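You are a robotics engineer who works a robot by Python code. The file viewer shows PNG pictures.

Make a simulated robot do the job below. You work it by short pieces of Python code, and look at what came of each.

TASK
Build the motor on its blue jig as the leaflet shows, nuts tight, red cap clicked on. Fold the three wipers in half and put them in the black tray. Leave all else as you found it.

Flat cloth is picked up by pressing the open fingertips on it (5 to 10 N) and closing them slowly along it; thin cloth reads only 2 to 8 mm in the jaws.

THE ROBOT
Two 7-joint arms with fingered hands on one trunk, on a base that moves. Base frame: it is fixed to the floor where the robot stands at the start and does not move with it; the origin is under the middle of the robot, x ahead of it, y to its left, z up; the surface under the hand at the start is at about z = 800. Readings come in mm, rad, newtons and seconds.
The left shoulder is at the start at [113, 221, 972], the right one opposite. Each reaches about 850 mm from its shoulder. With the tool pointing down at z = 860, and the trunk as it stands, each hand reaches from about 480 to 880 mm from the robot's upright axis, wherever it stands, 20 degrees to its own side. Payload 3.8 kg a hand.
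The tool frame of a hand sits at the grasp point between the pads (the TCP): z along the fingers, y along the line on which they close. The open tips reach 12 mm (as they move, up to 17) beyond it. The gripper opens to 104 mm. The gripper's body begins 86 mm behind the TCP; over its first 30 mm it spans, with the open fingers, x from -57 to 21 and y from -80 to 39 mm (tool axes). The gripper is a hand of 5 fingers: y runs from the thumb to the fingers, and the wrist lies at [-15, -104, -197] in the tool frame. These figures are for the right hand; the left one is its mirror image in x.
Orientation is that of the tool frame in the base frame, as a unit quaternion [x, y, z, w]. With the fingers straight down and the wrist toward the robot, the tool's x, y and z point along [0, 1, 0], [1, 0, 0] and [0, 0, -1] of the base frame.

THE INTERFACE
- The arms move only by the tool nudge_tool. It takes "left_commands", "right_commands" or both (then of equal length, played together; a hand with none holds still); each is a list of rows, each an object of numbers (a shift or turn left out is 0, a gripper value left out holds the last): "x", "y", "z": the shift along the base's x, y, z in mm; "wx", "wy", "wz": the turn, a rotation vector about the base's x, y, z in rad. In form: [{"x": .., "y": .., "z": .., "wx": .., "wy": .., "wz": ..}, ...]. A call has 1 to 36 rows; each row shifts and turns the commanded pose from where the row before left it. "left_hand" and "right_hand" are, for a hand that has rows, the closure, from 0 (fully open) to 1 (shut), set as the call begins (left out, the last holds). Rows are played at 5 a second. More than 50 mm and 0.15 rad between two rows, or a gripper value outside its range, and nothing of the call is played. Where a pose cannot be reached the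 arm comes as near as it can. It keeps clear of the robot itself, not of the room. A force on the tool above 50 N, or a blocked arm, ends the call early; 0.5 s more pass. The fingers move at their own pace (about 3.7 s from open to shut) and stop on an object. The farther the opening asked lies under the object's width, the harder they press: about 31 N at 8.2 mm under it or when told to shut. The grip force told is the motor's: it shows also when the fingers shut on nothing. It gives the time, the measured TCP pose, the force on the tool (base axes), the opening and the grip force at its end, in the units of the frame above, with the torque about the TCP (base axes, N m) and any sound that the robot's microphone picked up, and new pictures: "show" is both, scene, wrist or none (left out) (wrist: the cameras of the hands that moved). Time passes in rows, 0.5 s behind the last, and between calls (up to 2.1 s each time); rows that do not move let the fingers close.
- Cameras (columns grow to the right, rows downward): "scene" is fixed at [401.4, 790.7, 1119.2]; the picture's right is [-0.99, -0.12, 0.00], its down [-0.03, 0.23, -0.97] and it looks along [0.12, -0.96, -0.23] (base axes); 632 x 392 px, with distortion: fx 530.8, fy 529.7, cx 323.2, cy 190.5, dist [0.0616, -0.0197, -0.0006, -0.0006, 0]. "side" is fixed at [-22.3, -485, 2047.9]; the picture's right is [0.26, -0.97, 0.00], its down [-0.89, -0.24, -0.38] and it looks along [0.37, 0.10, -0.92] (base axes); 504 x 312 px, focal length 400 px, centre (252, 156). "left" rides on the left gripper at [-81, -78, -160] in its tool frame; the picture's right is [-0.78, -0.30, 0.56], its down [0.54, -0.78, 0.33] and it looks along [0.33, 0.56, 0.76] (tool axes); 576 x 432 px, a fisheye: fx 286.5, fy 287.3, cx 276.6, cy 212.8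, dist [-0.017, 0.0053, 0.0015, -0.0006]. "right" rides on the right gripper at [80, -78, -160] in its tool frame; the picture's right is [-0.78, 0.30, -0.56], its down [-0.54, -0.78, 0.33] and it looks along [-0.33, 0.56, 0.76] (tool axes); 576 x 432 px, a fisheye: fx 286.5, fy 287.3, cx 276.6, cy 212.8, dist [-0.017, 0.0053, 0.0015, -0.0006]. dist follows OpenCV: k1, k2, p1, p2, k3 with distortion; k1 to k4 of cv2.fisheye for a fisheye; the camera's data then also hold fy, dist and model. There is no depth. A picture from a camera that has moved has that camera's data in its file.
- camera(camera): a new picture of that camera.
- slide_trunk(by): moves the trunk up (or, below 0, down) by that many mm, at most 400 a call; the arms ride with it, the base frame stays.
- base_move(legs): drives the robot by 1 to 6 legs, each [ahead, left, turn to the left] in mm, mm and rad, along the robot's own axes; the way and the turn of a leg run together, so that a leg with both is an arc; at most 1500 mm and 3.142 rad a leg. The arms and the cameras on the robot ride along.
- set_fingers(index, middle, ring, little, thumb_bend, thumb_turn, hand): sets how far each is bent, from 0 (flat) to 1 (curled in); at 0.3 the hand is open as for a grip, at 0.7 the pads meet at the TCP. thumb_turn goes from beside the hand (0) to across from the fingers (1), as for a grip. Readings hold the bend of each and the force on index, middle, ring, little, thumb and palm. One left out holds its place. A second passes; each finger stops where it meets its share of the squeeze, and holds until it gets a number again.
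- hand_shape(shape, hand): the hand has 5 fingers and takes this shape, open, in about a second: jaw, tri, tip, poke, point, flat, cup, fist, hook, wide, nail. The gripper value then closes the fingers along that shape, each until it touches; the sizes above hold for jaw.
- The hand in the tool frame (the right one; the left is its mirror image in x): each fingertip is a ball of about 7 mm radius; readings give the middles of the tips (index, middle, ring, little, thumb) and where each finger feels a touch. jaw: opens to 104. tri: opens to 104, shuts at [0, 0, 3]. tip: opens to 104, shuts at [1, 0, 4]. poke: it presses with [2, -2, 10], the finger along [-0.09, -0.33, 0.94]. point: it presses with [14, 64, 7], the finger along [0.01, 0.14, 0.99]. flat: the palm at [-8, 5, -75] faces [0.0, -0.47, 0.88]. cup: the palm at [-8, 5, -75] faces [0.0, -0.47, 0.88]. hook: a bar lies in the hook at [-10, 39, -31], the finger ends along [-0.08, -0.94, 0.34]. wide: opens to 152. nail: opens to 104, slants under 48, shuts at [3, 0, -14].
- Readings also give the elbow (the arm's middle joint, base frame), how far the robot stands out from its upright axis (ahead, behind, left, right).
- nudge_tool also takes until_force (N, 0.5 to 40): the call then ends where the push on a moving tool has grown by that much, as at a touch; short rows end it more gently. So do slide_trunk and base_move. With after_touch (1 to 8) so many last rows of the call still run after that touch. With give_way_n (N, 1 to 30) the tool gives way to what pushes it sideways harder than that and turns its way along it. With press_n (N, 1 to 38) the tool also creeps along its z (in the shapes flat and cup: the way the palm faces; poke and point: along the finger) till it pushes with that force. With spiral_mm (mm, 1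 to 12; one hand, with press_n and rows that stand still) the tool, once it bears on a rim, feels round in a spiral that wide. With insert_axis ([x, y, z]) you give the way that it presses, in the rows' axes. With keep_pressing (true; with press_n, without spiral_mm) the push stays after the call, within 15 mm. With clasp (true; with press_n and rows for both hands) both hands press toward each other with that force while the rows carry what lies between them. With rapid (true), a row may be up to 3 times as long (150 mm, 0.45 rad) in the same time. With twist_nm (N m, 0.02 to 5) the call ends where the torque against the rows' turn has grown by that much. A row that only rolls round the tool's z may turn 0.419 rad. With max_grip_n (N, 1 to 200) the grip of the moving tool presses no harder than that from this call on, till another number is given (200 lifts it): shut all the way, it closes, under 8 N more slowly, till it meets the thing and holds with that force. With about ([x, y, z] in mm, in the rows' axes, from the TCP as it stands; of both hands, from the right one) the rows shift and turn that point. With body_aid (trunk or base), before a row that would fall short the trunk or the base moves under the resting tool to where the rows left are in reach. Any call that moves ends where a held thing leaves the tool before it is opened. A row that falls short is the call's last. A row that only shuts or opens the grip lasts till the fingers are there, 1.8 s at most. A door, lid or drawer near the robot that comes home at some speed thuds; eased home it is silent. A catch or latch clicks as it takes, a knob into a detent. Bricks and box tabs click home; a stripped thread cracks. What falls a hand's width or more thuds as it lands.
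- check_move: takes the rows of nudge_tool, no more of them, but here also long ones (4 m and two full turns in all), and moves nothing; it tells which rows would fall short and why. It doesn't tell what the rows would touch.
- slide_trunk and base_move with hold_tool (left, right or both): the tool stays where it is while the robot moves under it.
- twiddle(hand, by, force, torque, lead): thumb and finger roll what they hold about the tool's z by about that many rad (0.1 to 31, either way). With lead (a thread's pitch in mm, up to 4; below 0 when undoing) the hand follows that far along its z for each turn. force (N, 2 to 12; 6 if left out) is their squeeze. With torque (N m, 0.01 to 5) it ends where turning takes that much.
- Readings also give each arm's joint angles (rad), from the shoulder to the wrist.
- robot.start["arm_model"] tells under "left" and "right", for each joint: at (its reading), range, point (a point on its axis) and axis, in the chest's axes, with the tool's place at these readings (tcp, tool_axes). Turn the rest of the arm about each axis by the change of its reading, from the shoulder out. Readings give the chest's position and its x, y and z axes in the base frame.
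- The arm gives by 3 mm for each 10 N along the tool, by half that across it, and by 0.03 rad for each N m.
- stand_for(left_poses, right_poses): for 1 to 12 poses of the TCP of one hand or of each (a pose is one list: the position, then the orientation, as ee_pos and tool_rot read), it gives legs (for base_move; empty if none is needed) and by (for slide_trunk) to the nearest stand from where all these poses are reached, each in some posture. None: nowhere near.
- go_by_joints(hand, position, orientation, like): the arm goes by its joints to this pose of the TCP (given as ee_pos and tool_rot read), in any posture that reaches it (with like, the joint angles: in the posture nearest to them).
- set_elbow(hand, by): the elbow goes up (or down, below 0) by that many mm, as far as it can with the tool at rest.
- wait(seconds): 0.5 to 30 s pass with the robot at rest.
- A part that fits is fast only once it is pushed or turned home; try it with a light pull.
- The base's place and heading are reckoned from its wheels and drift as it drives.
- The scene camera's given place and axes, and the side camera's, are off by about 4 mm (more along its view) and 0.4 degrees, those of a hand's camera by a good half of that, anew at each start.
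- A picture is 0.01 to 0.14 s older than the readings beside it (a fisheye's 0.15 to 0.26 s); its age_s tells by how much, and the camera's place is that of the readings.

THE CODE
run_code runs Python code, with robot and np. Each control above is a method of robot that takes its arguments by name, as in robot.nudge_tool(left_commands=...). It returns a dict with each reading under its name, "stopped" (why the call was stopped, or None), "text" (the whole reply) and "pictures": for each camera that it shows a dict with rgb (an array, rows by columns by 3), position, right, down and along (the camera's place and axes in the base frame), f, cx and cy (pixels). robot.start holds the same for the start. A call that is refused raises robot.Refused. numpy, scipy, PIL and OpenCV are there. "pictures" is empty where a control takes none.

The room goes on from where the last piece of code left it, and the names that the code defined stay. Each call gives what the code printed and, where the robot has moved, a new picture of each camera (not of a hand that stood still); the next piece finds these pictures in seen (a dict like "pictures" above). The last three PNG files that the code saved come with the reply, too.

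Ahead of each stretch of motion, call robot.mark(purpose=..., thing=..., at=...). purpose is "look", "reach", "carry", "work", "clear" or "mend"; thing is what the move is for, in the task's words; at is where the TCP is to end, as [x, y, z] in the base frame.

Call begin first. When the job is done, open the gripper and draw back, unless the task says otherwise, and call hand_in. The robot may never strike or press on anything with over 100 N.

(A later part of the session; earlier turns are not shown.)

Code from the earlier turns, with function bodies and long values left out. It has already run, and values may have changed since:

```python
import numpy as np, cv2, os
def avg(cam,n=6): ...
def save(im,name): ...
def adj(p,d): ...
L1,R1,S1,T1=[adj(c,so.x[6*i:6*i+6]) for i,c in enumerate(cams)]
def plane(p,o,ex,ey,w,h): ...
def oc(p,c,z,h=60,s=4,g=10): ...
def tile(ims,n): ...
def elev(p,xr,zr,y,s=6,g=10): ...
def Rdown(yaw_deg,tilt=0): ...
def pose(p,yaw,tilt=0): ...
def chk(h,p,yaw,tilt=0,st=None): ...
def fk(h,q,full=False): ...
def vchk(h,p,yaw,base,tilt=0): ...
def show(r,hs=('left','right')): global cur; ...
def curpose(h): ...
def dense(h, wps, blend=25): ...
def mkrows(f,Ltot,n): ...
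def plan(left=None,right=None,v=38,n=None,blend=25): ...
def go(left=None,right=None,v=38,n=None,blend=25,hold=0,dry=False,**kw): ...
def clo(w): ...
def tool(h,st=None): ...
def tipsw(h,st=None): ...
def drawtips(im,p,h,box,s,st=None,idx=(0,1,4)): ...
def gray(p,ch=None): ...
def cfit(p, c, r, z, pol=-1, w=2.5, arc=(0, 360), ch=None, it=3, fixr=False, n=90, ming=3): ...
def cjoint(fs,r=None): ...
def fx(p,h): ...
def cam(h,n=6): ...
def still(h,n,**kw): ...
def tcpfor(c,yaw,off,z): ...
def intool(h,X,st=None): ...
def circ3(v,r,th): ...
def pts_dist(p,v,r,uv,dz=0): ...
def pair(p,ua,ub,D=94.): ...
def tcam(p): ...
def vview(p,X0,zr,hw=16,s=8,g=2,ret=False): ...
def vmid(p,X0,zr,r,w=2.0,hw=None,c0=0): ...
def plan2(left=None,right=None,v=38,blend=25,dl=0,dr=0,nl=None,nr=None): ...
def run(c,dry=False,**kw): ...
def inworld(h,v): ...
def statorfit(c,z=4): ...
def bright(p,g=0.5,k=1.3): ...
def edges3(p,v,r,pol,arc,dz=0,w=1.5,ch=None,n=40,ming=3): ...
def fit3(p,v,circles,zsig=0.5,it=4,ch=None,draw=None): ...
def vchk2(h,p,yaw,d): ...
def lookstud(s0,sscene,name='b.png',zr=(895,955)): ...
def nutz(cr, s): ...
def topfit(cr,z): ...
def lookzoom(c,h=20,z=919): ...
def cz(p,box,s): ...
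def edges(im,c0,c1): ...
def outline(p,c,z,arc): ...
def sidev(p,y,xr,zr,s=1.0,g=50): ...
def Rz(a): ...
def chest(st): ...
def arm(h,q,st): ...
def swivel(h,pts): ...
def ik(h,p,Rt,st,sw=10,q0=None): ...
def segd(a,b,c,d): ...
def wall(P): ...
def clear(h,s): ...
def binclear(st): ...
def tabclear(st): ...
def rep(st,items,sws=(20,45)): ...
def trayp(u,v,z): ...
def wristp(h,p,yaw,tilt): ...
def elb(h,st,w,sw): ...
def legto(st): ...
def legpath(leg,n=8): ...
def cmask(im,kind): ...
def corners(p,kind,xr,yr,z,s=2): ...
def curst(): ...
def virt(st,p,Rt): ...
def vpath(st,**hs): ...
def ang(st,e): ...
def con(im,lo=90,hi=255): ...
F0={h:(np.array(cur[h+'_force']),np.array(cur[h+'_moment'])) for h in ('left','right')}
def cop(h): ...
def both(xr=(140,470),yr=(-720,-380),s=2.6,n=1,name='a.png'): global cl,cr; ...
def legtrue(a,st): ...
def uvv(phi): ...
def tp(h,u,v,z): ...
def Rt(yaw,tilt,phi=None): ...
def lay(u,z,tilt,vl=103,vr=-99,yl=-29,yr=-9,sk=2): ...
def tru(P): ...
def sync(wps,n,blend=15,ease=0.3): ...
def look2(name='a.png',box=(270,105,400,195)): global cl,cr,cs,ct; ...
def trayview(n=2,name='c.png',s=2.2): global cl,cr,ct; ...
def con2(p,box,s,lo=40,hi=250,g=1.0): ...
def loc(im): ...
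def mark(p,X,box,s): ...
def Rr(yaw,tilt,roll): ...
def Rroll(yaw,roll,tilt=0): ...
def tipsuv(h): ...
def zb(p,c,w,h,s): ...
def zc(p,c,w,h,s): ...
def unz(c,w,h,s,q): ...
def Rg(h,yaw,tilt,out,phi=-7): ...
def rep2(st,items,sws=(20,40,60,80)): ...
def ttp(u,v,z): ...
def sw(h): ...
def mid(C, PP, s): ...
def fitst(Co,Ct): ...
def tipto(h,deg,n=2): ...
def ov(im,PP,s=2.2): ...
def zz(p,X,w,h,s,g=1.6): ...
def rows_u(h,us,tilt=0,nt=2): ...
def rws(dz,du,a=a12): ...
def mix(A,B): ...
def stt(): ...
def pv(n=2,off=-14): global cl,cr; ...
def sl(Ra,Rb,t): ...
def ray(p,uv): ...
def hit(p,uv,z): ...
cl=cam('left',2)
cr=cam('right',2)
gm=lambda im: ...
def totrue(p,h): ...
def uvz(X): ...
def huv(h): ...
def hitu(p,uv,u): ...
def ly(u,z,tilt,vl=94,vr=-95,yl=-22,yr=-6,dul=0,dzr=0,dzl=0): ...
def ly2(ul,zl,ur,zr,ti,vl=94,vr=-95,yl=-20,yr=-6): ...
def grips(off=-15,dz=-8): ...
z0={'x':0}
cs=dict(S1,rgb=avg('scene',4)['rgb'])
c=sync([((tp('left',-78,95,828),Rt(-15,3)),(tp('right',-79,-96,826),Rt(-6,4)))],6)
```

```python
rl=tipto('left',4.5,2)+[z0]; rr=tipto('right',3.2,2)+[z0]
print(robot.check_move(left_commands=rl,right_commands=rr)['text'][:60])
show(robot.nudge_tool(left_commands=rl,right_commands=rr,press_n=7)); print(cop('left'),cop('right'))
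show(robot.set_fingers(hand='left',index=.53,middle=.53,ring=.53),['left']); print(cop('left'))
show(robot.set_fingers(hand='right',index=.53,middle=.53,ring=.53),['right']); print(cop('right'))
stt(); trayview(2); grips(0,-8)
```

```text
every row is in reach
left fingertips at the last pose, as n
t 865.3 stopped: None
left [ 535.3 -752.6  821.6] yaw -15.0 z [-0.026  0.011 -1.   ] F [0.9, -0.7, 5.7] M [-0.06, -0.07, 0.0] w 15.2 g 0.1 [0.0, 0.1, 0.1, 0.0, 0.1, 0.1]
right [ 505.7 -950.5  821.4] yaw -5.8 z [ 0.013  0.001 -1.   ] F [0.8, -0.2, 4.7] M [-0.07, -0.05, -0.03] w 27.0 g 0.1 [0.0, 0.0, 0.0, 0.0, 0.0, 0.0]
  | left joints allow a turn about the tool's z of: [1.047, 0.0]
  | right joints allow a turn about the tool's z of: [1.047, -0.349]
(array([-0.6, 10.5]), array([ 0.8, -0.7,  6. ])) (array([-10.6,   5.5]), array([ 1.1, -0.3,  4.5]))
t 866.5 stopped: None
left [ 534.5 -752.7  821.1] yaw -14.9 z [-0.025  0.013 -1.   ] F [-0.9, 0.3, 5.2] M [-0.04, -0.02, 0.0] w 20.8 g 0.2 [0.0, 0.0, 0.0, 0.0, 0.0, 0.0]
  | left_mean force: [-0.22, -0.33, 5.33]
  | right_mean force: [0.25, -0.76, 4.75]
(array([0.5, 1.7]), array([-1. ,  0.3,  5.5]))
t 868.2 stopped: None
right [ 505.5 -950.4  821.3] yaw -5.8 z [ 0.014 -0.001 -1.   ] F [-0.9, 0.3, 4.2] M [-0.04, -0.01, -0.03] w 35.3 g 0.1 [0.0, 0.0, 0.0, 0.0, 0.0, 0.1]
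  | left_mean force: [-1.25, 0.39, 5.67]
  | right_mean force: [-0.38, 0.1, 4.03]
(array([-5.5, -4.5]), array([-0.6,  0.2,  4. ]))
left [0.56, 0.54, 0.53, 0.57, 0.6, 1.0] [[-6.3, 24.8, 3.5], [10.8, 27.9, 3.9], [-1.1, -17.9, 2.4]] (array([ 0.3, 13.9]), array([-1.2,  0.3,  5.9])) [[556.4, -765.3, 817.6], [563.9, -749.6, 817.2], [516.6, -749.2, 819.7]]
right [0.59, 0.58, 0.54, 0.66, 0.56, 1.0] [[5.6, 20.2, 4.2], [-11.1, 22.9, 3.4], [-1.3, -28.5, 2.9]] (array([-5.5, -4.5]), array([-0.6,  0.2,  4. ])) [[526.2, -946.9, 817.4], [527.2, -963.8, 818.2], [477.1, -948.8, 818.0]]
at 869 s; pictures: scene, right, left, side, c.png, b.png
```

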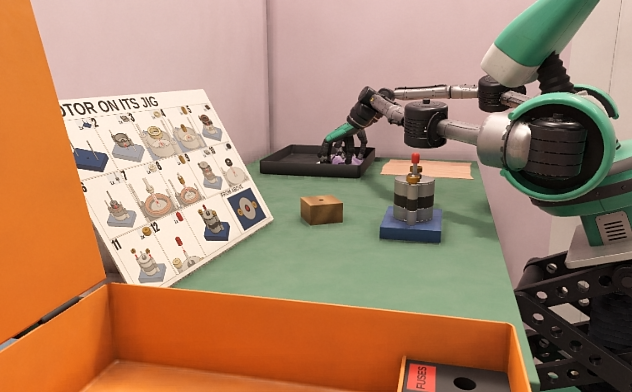

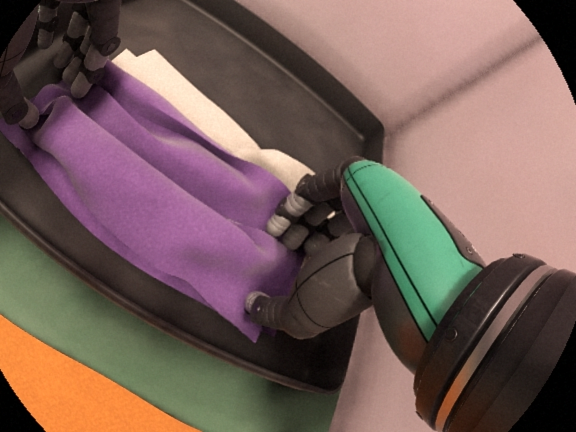

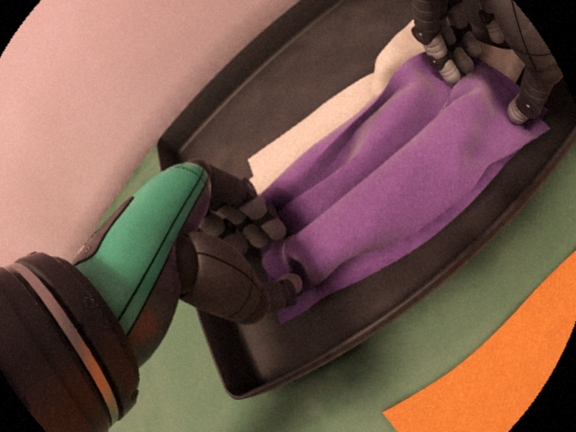

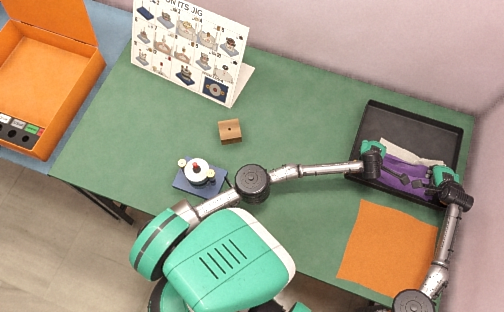

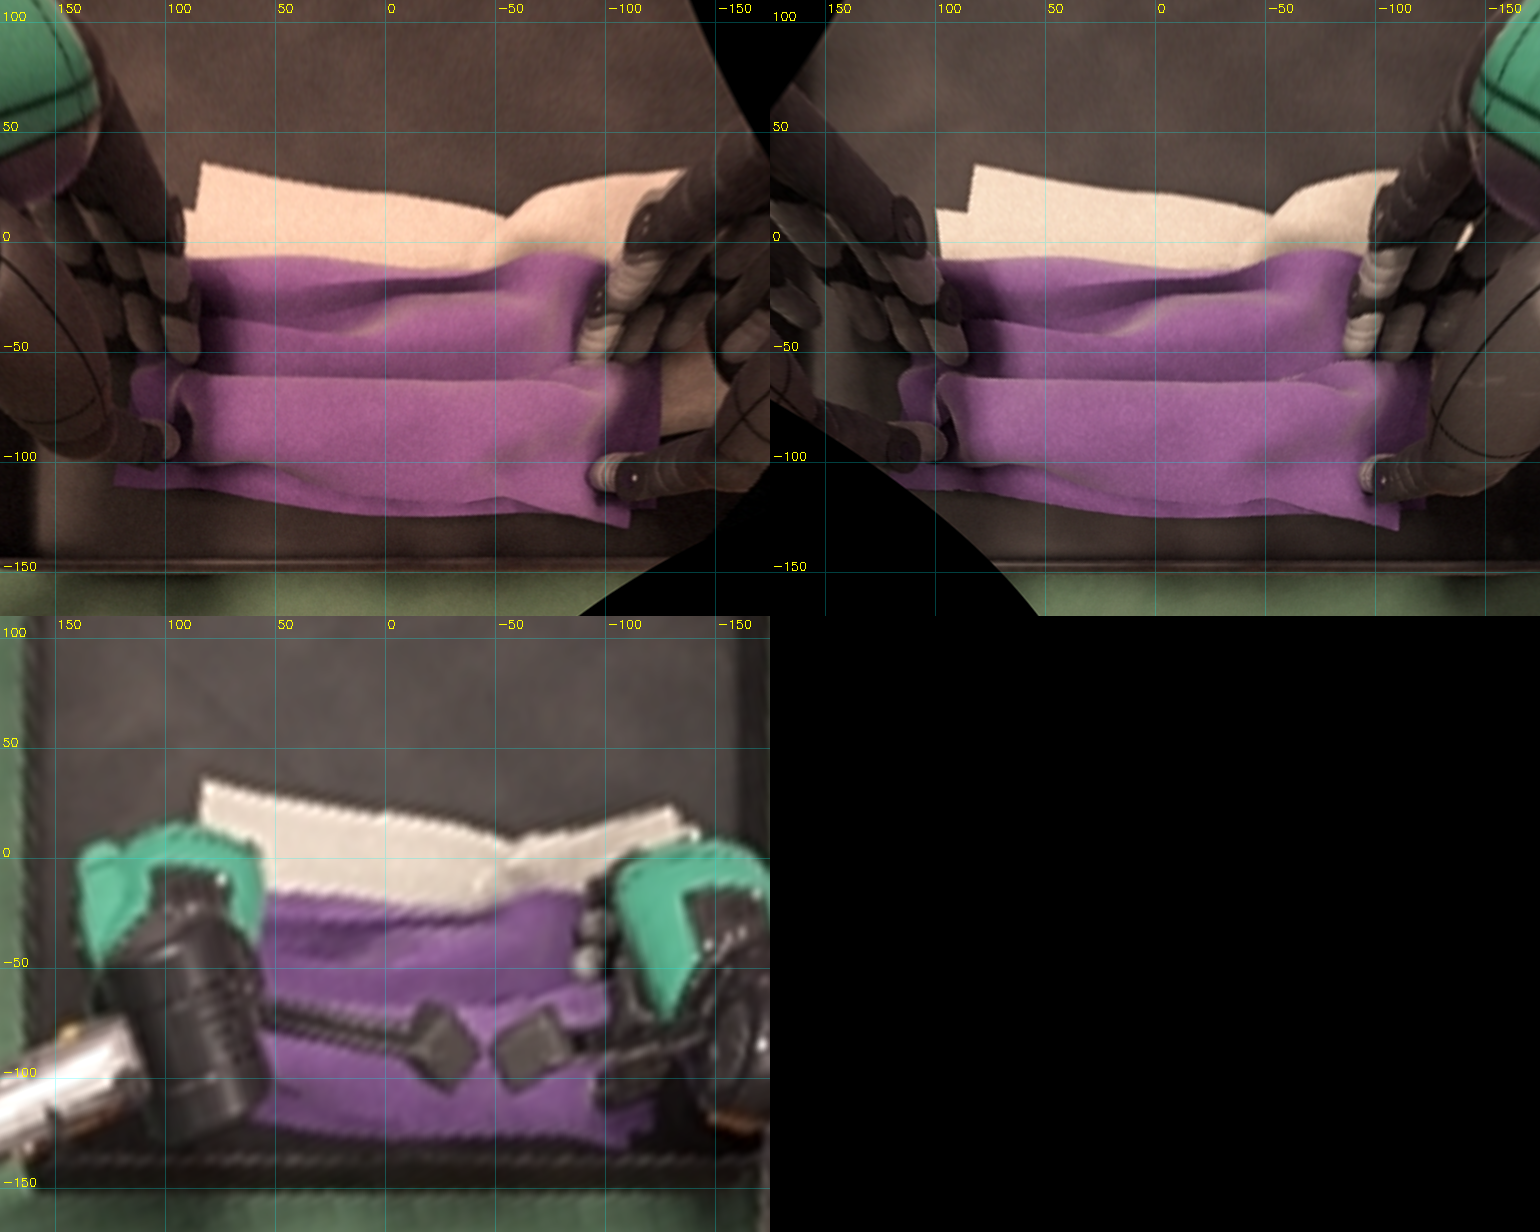

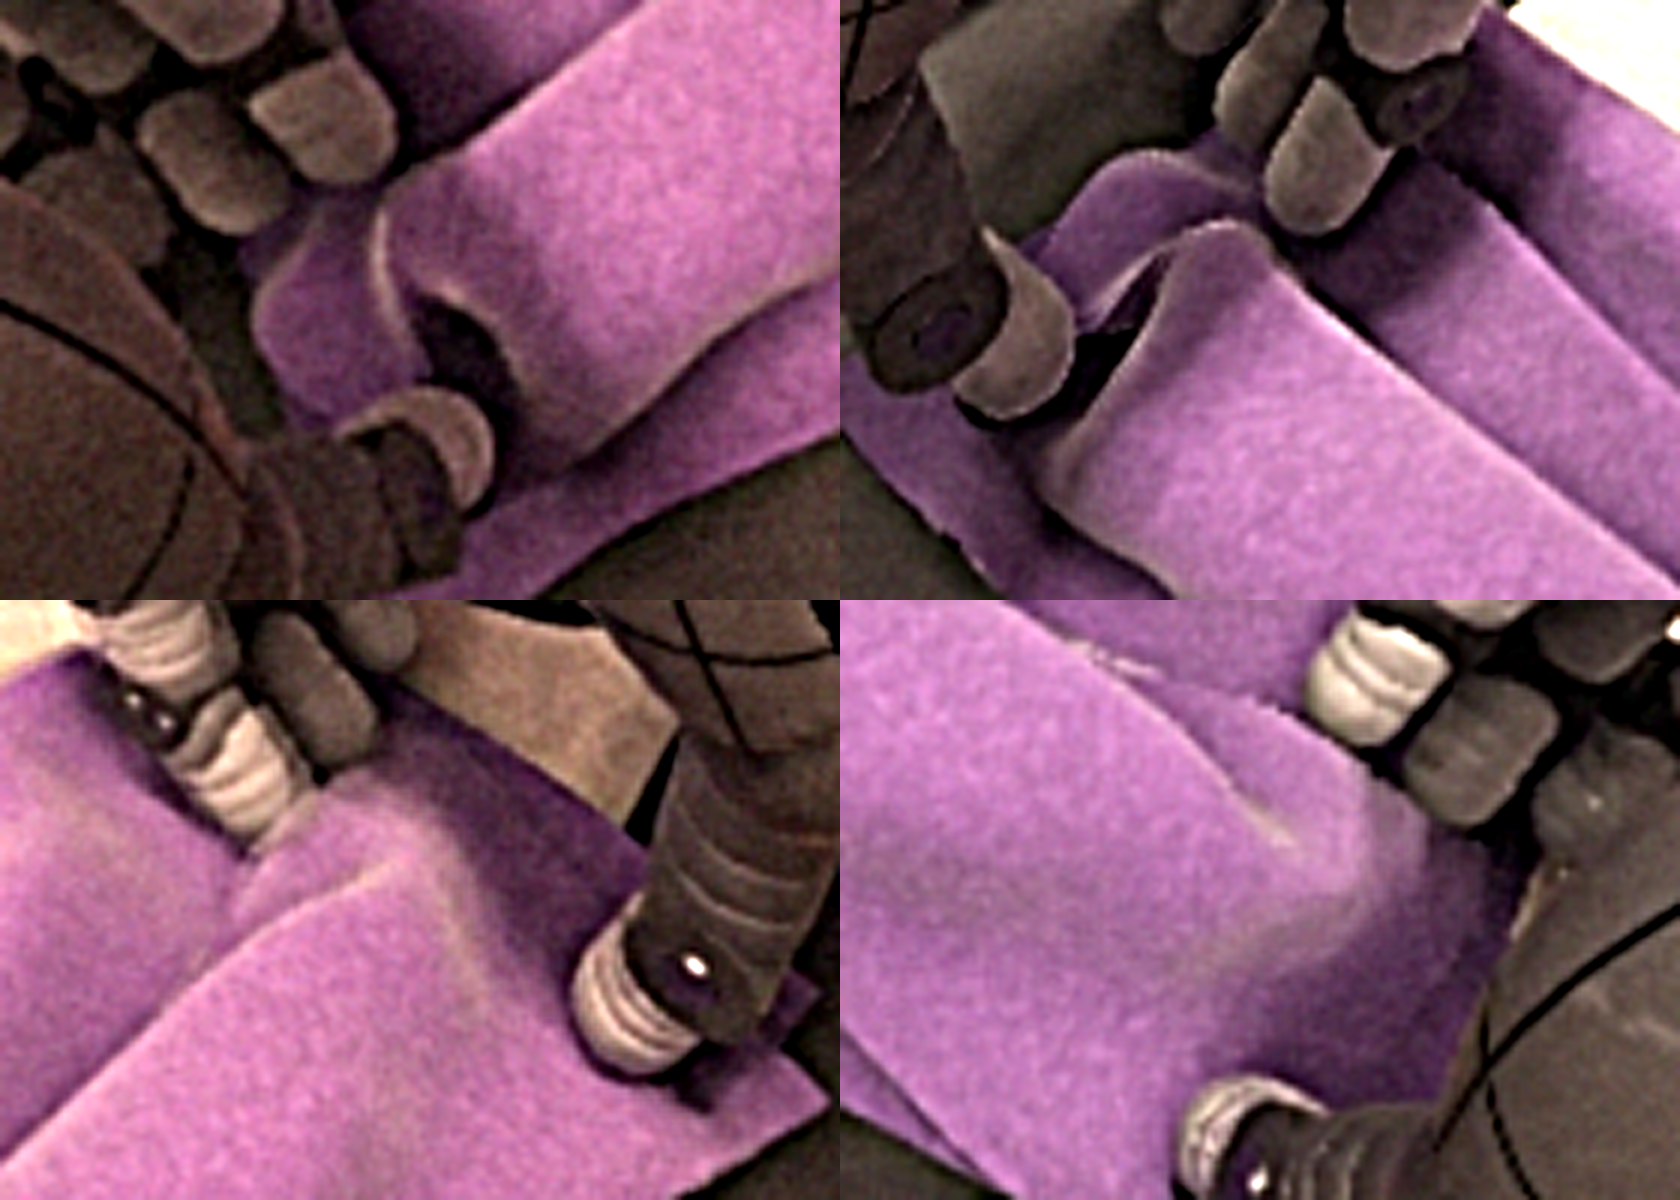

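```python
show(robot.nudge_tool(left_commands=tipto('left',-2.0,2),right_commands=tipto('right',-.3,2),press_n=7)); print(cop('left'),cop('right'))
show(robot.set_fingers(hand='left',index=.39,middle=.39,ring=.39),['left']); print(cop('left'))
show(robot.set_fingers(hand='right',index=.39,middle=.39,ring=.39),['right']); print(cop('right'))
show(robot.nudge_tool(left_commands=[z0]*3,right_commands=[z0]*3,press_n=7))
stt(); trayview(2); grips(5,-8)
```

```text
t 869.7 stopped: None
left [ 534.1 -752.4  821.2] yaw -15.1 z [ 0.01  0.   -1.  ] F [-1.1, 0.2, 5.1] M [-0.07, -0.03, -0.03] w 28.6 g 0.1 [0.1, 0.0, 0.0, 0.0, 0.1, 0.1]
right [ 505.6 -950.3  821.2] yaw -5.9 z [ 0.02  -0.004 -1.   ] F [-1.3, 0.0, 7.3] M [-0.05, 0.08, -0.04] w 42.2 g 0.0 [0.0, 0.1, 0.0, 0.0, 0.0, 0.0]
  | left joints allow a turn about the tool's z of: [1.222, -0.175]
  | right joints allow a turn about the tool's z of: [1.047, -0.349]
(array([-4.4,  5. ]), array([-1.2,  0.2,  5.4])) (array([ -5.8, -15. ]), array([-1. , -0.1,  7.1]))
t 871.1 stopped: None
left [ 533.8 -752.8  820.9] yaw -15.1 z [ 0.01  0.   -1.  ] F [-1.3, 0.2, 5.0] M [-0.07, -0.16, -0.02] w 41.8 g 0.1 [0.0, 0.0, 0.0, 0.0, 0.0, 0.0]
  | left_mean force: [-1.24, 0.31, 5.8]
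  | right_mean force: [-0.74, 0.25, 6.96]
(array([ 1.9, 28.6]), array([-1.4,  0.2,  5.3]))
t 872.6 stopped: None
right [ 505.5 -950.5  821.2] yaw -5.9 z [ 0.02  -0.004 -1.   ] F [-1.6, 0.5, 7.1] M [-0.07, 0.01, -0.06] w 57.1 g 0.2 [0.0, 0.0, 0.0, 0.1, 0.1, 0.0]
  | left_mean force: [-0.77, 0.06, 3.96]
  | right_mean force: [-1.12, 0.35, 7.05]
(array([-7.8, -5. ]), array([-1.3,  0.4,  6.9]))
t 873.7 stopped: None
left [ 534.2 -752.3  819.9] yaw -15.1 z [ 0.008 -0.001 -1.   ] F [-1.0, -0.4, 5.9] M [-0.04, -0.12, -0.01] w 47.8 g 0.1 [0.0, 0.0, 0.1, 0.0, 0.0, 0.0]
right [ 505.6 -950.5  821.1] yaw -5.9 z [ 0.02  -0.004 -1.   ] F [-0.7, 0.3, 6.8] M [-0.03, 0.05, -0.04] w 59.8 g 0.1 [0.0, 0.0, 0.0, 0.0, 0.0, 0.0]
  | left_mean force: [-0.73, -0.19, 5.17]
  | right_mean force: [-0.73, 0.38, 6.71]
  | left joints allow a turn about the tool's z of: [1.222, -0.175]
  | right joints allow a turn about the tool's z of: [1.047, -0.349]
left [0.4, 0.4, 0.39, 0.57, 0.6, 1.0] [[-6.0, 46.2, 3.8], [11.1, 46.9, 3.5], [-2.2, -17.3, 2.6]] (array([ 4.6, 17. ]), array([-1.1, -0.4,  6.2])) [[577.3, -770.1, 816.5], [582.4, -753.8, 816.8], [516.9, -749.9, 817.2]]
right [0.4, 0.41, 0.39, 0.66, 0.52, 1.0] [[6.2, 46.8, 4.1], [-10.8, 45.3, 3.1], [-1.3, -27.6, 3.2]] (array([ -2.8, -11.9]), array([-0.4,  0.2,  6.6])) [[552.9, -949.2, 817.9], [549.6, -965.9, 818.9], [478.1, -949.0, 817.4]]
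at 876 s; pictures: scene, right, left, side, c.png, b.png
```

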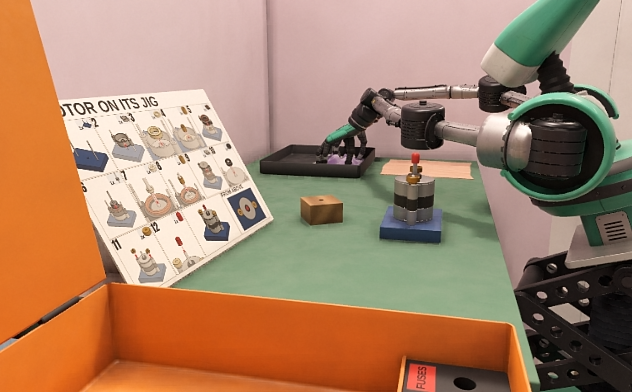

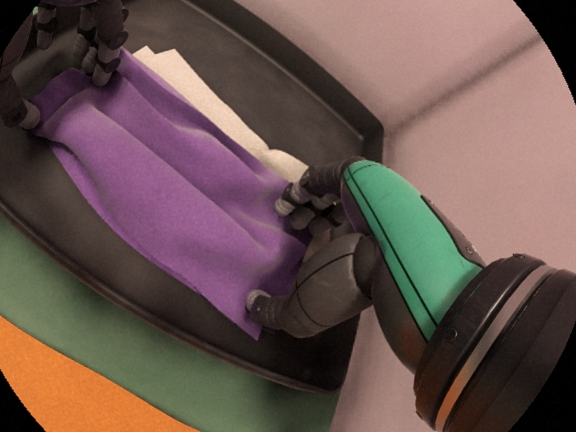

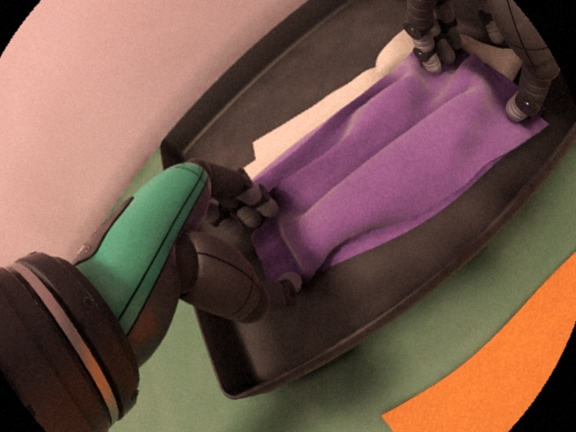

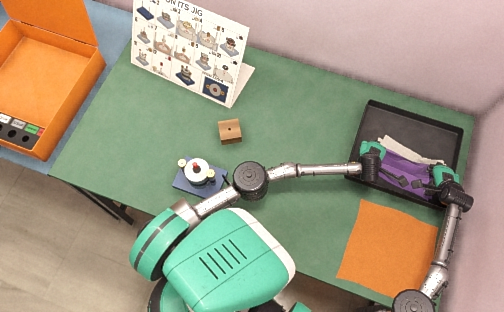

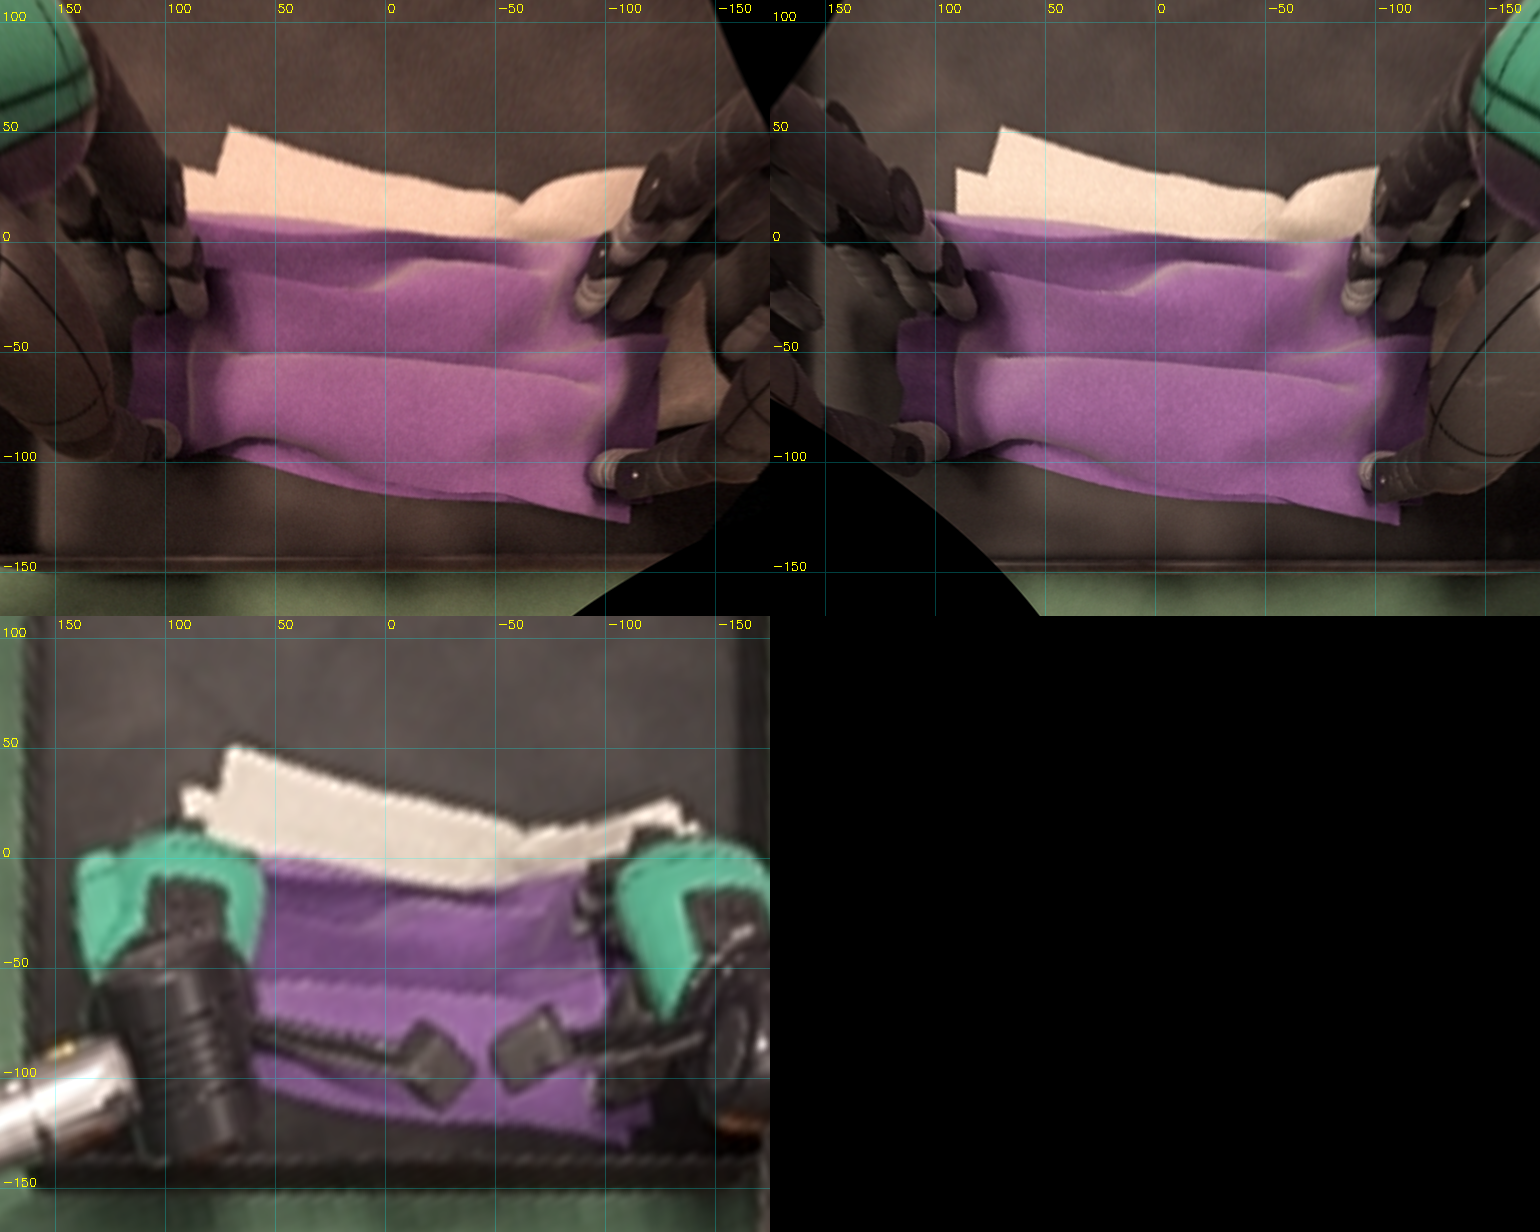

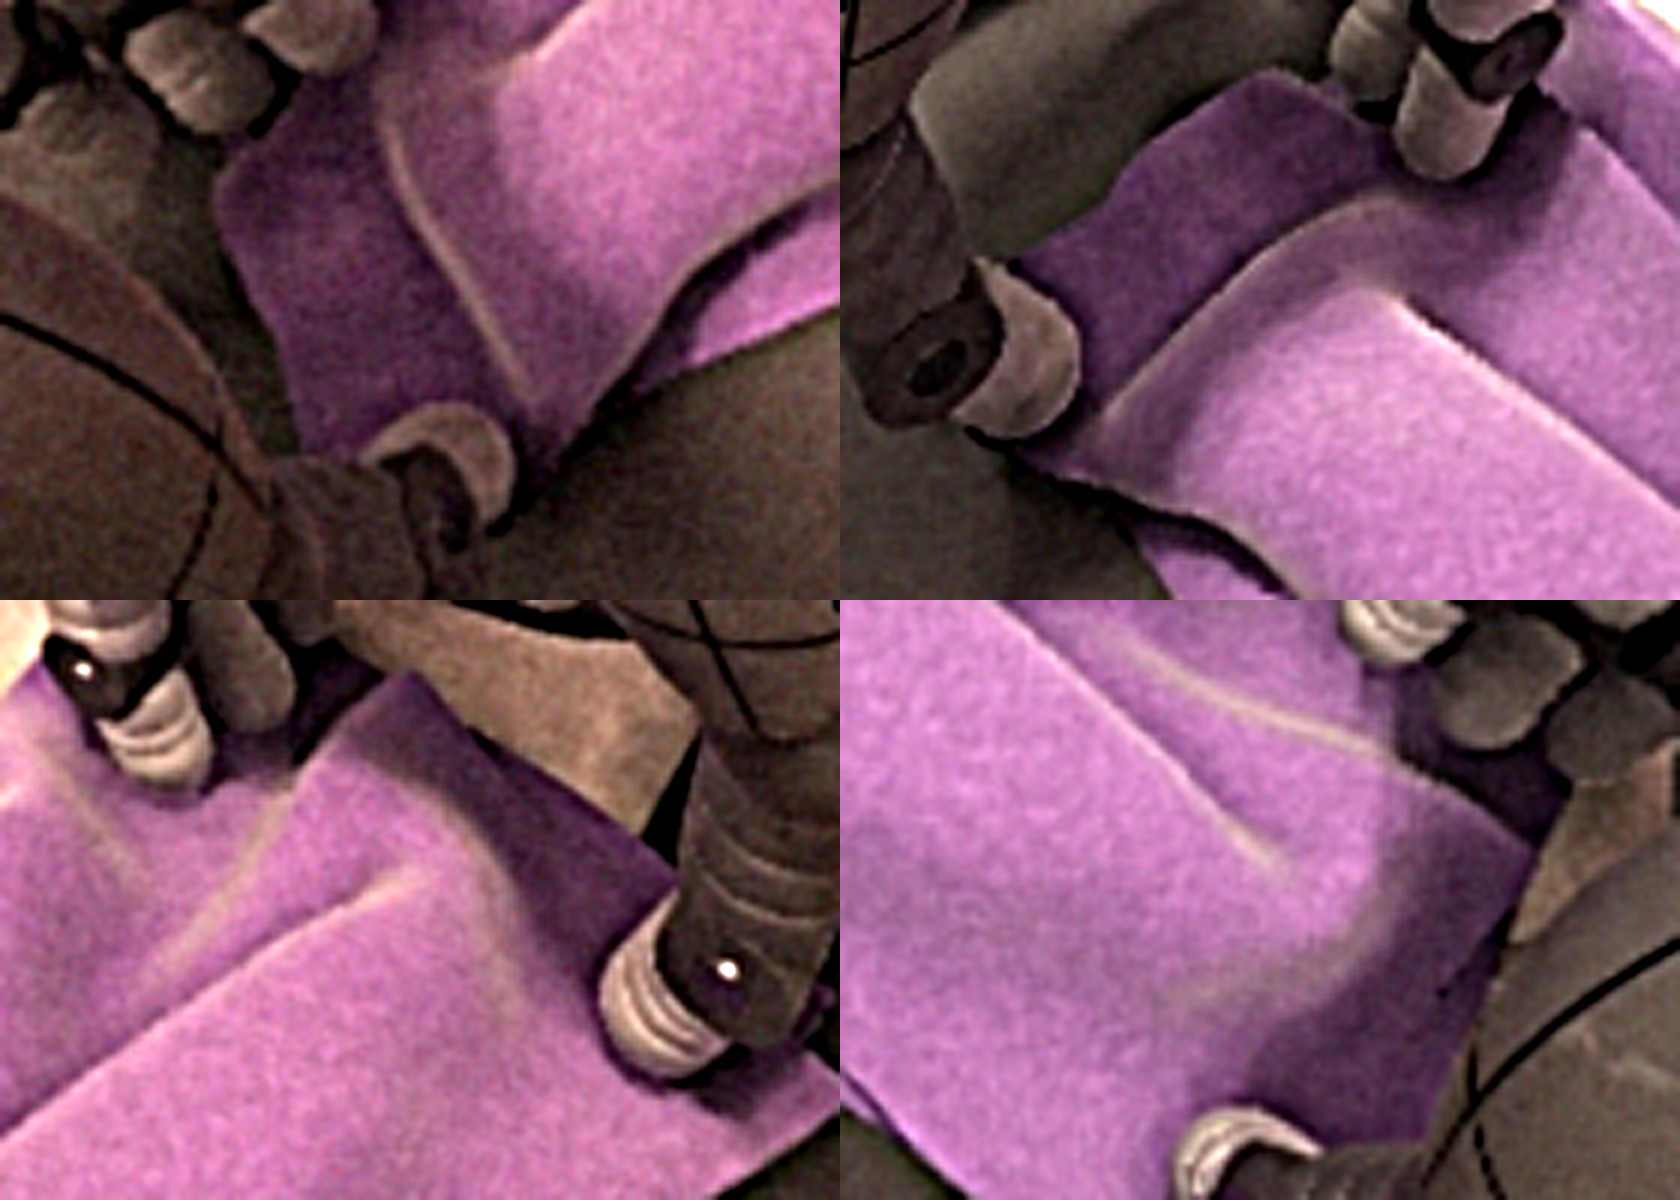

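```python
robot.mark(purpose='clear',thing='purple wiper',at=[515,-850,900])
c=sync([((tp('left',-78,95,845),Rt(-15,1)),(tp('right',-79,-96,845),Rt(-6,1))),((tp('left',-105,100,905),Rt(-22,6)),(tp('right',-105,-92,905),Rt(-6,6)))],9)
r=run(c)
if r['stopped']:
    c=sync([((tp('left',-105,100,905),Rt(-22,6)),(tp('right',-105,-92,905),Rt(-6,6)))],6); run(c)
trayview(3); cs=dict(S1,rgb=avg('scene',5)['rgb']); save(zz(cs,[560,-830,850],120,80,10,0.3),'a.png')
save(cv2.resize(gm(np.hstack([cl['rgb'],cr['rgb']])),None,fx=1.5,fy=1.5,interpolation=cv2.INTER_CUBIC),'b.png')
```

```text
t 878.0 stopped: stopped in row 5 (right hand): the held thing left the tool; the commanded pose is now the measured one
left [ 530.4 -752.1  853.1] yaw -16.3 z [ 0.034  0.005 -0.999] F [0.1, -0.1, -0.6] M [-0.02, -0.03, 0.0] w 50.2 g 0.1 [0.1, 0.0, 0.1, 0.0, 0.0, 0.1]
right [ 500.6 -950.4  854.6] yaw -5.8 z [ 0.033 -0.    -0.999] F [0.0, 0.3, 0.1] M [-0.05, 0.0, -0.04] w 61.4 g 0.1 [0.1, 0.1, 0.1, 0.0, 0.1, 0.0]
  | left joints allow a turn about the tool's z of: [1.222, -0.175]
  | right joints allow a turn about the tool's z of: [1.047, -0.524]
  | stopped in row 5 (right hand): the held thing left the tool; the commanded pose is now the measured one
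t 879.6 stopped: None
left [ 509.  -743.9  904.1] yaw -22.3 z [ 0.103 -0.013 -0.995] F [0.3, 0.6, -1.0] M [-0.13, -0.02, -0.06] w 50.2 g 0.0 [0.0, 0.0, 0.0, 0.0, 0.1, 0.0]
right [ 480.7 -943.3  906.6] yaw -5.9 z [ 0.101 -0.008 -0.995] F [-0.1, 0.2, 0.2] M [-0.03, -0.01, -0.03] w 61.4 g 0.0 [0.0, 0.0, 0.1, 0.1, 0.0, 0.0]
  | left joints allow a turn about the tool's z of: [1.396, -0.524]
  | right joints allow a turn about the tool's z of: [1.396, -0.698]
at 880 s; pictures: scene, right, left, side, c.png, a.png, b.png
```

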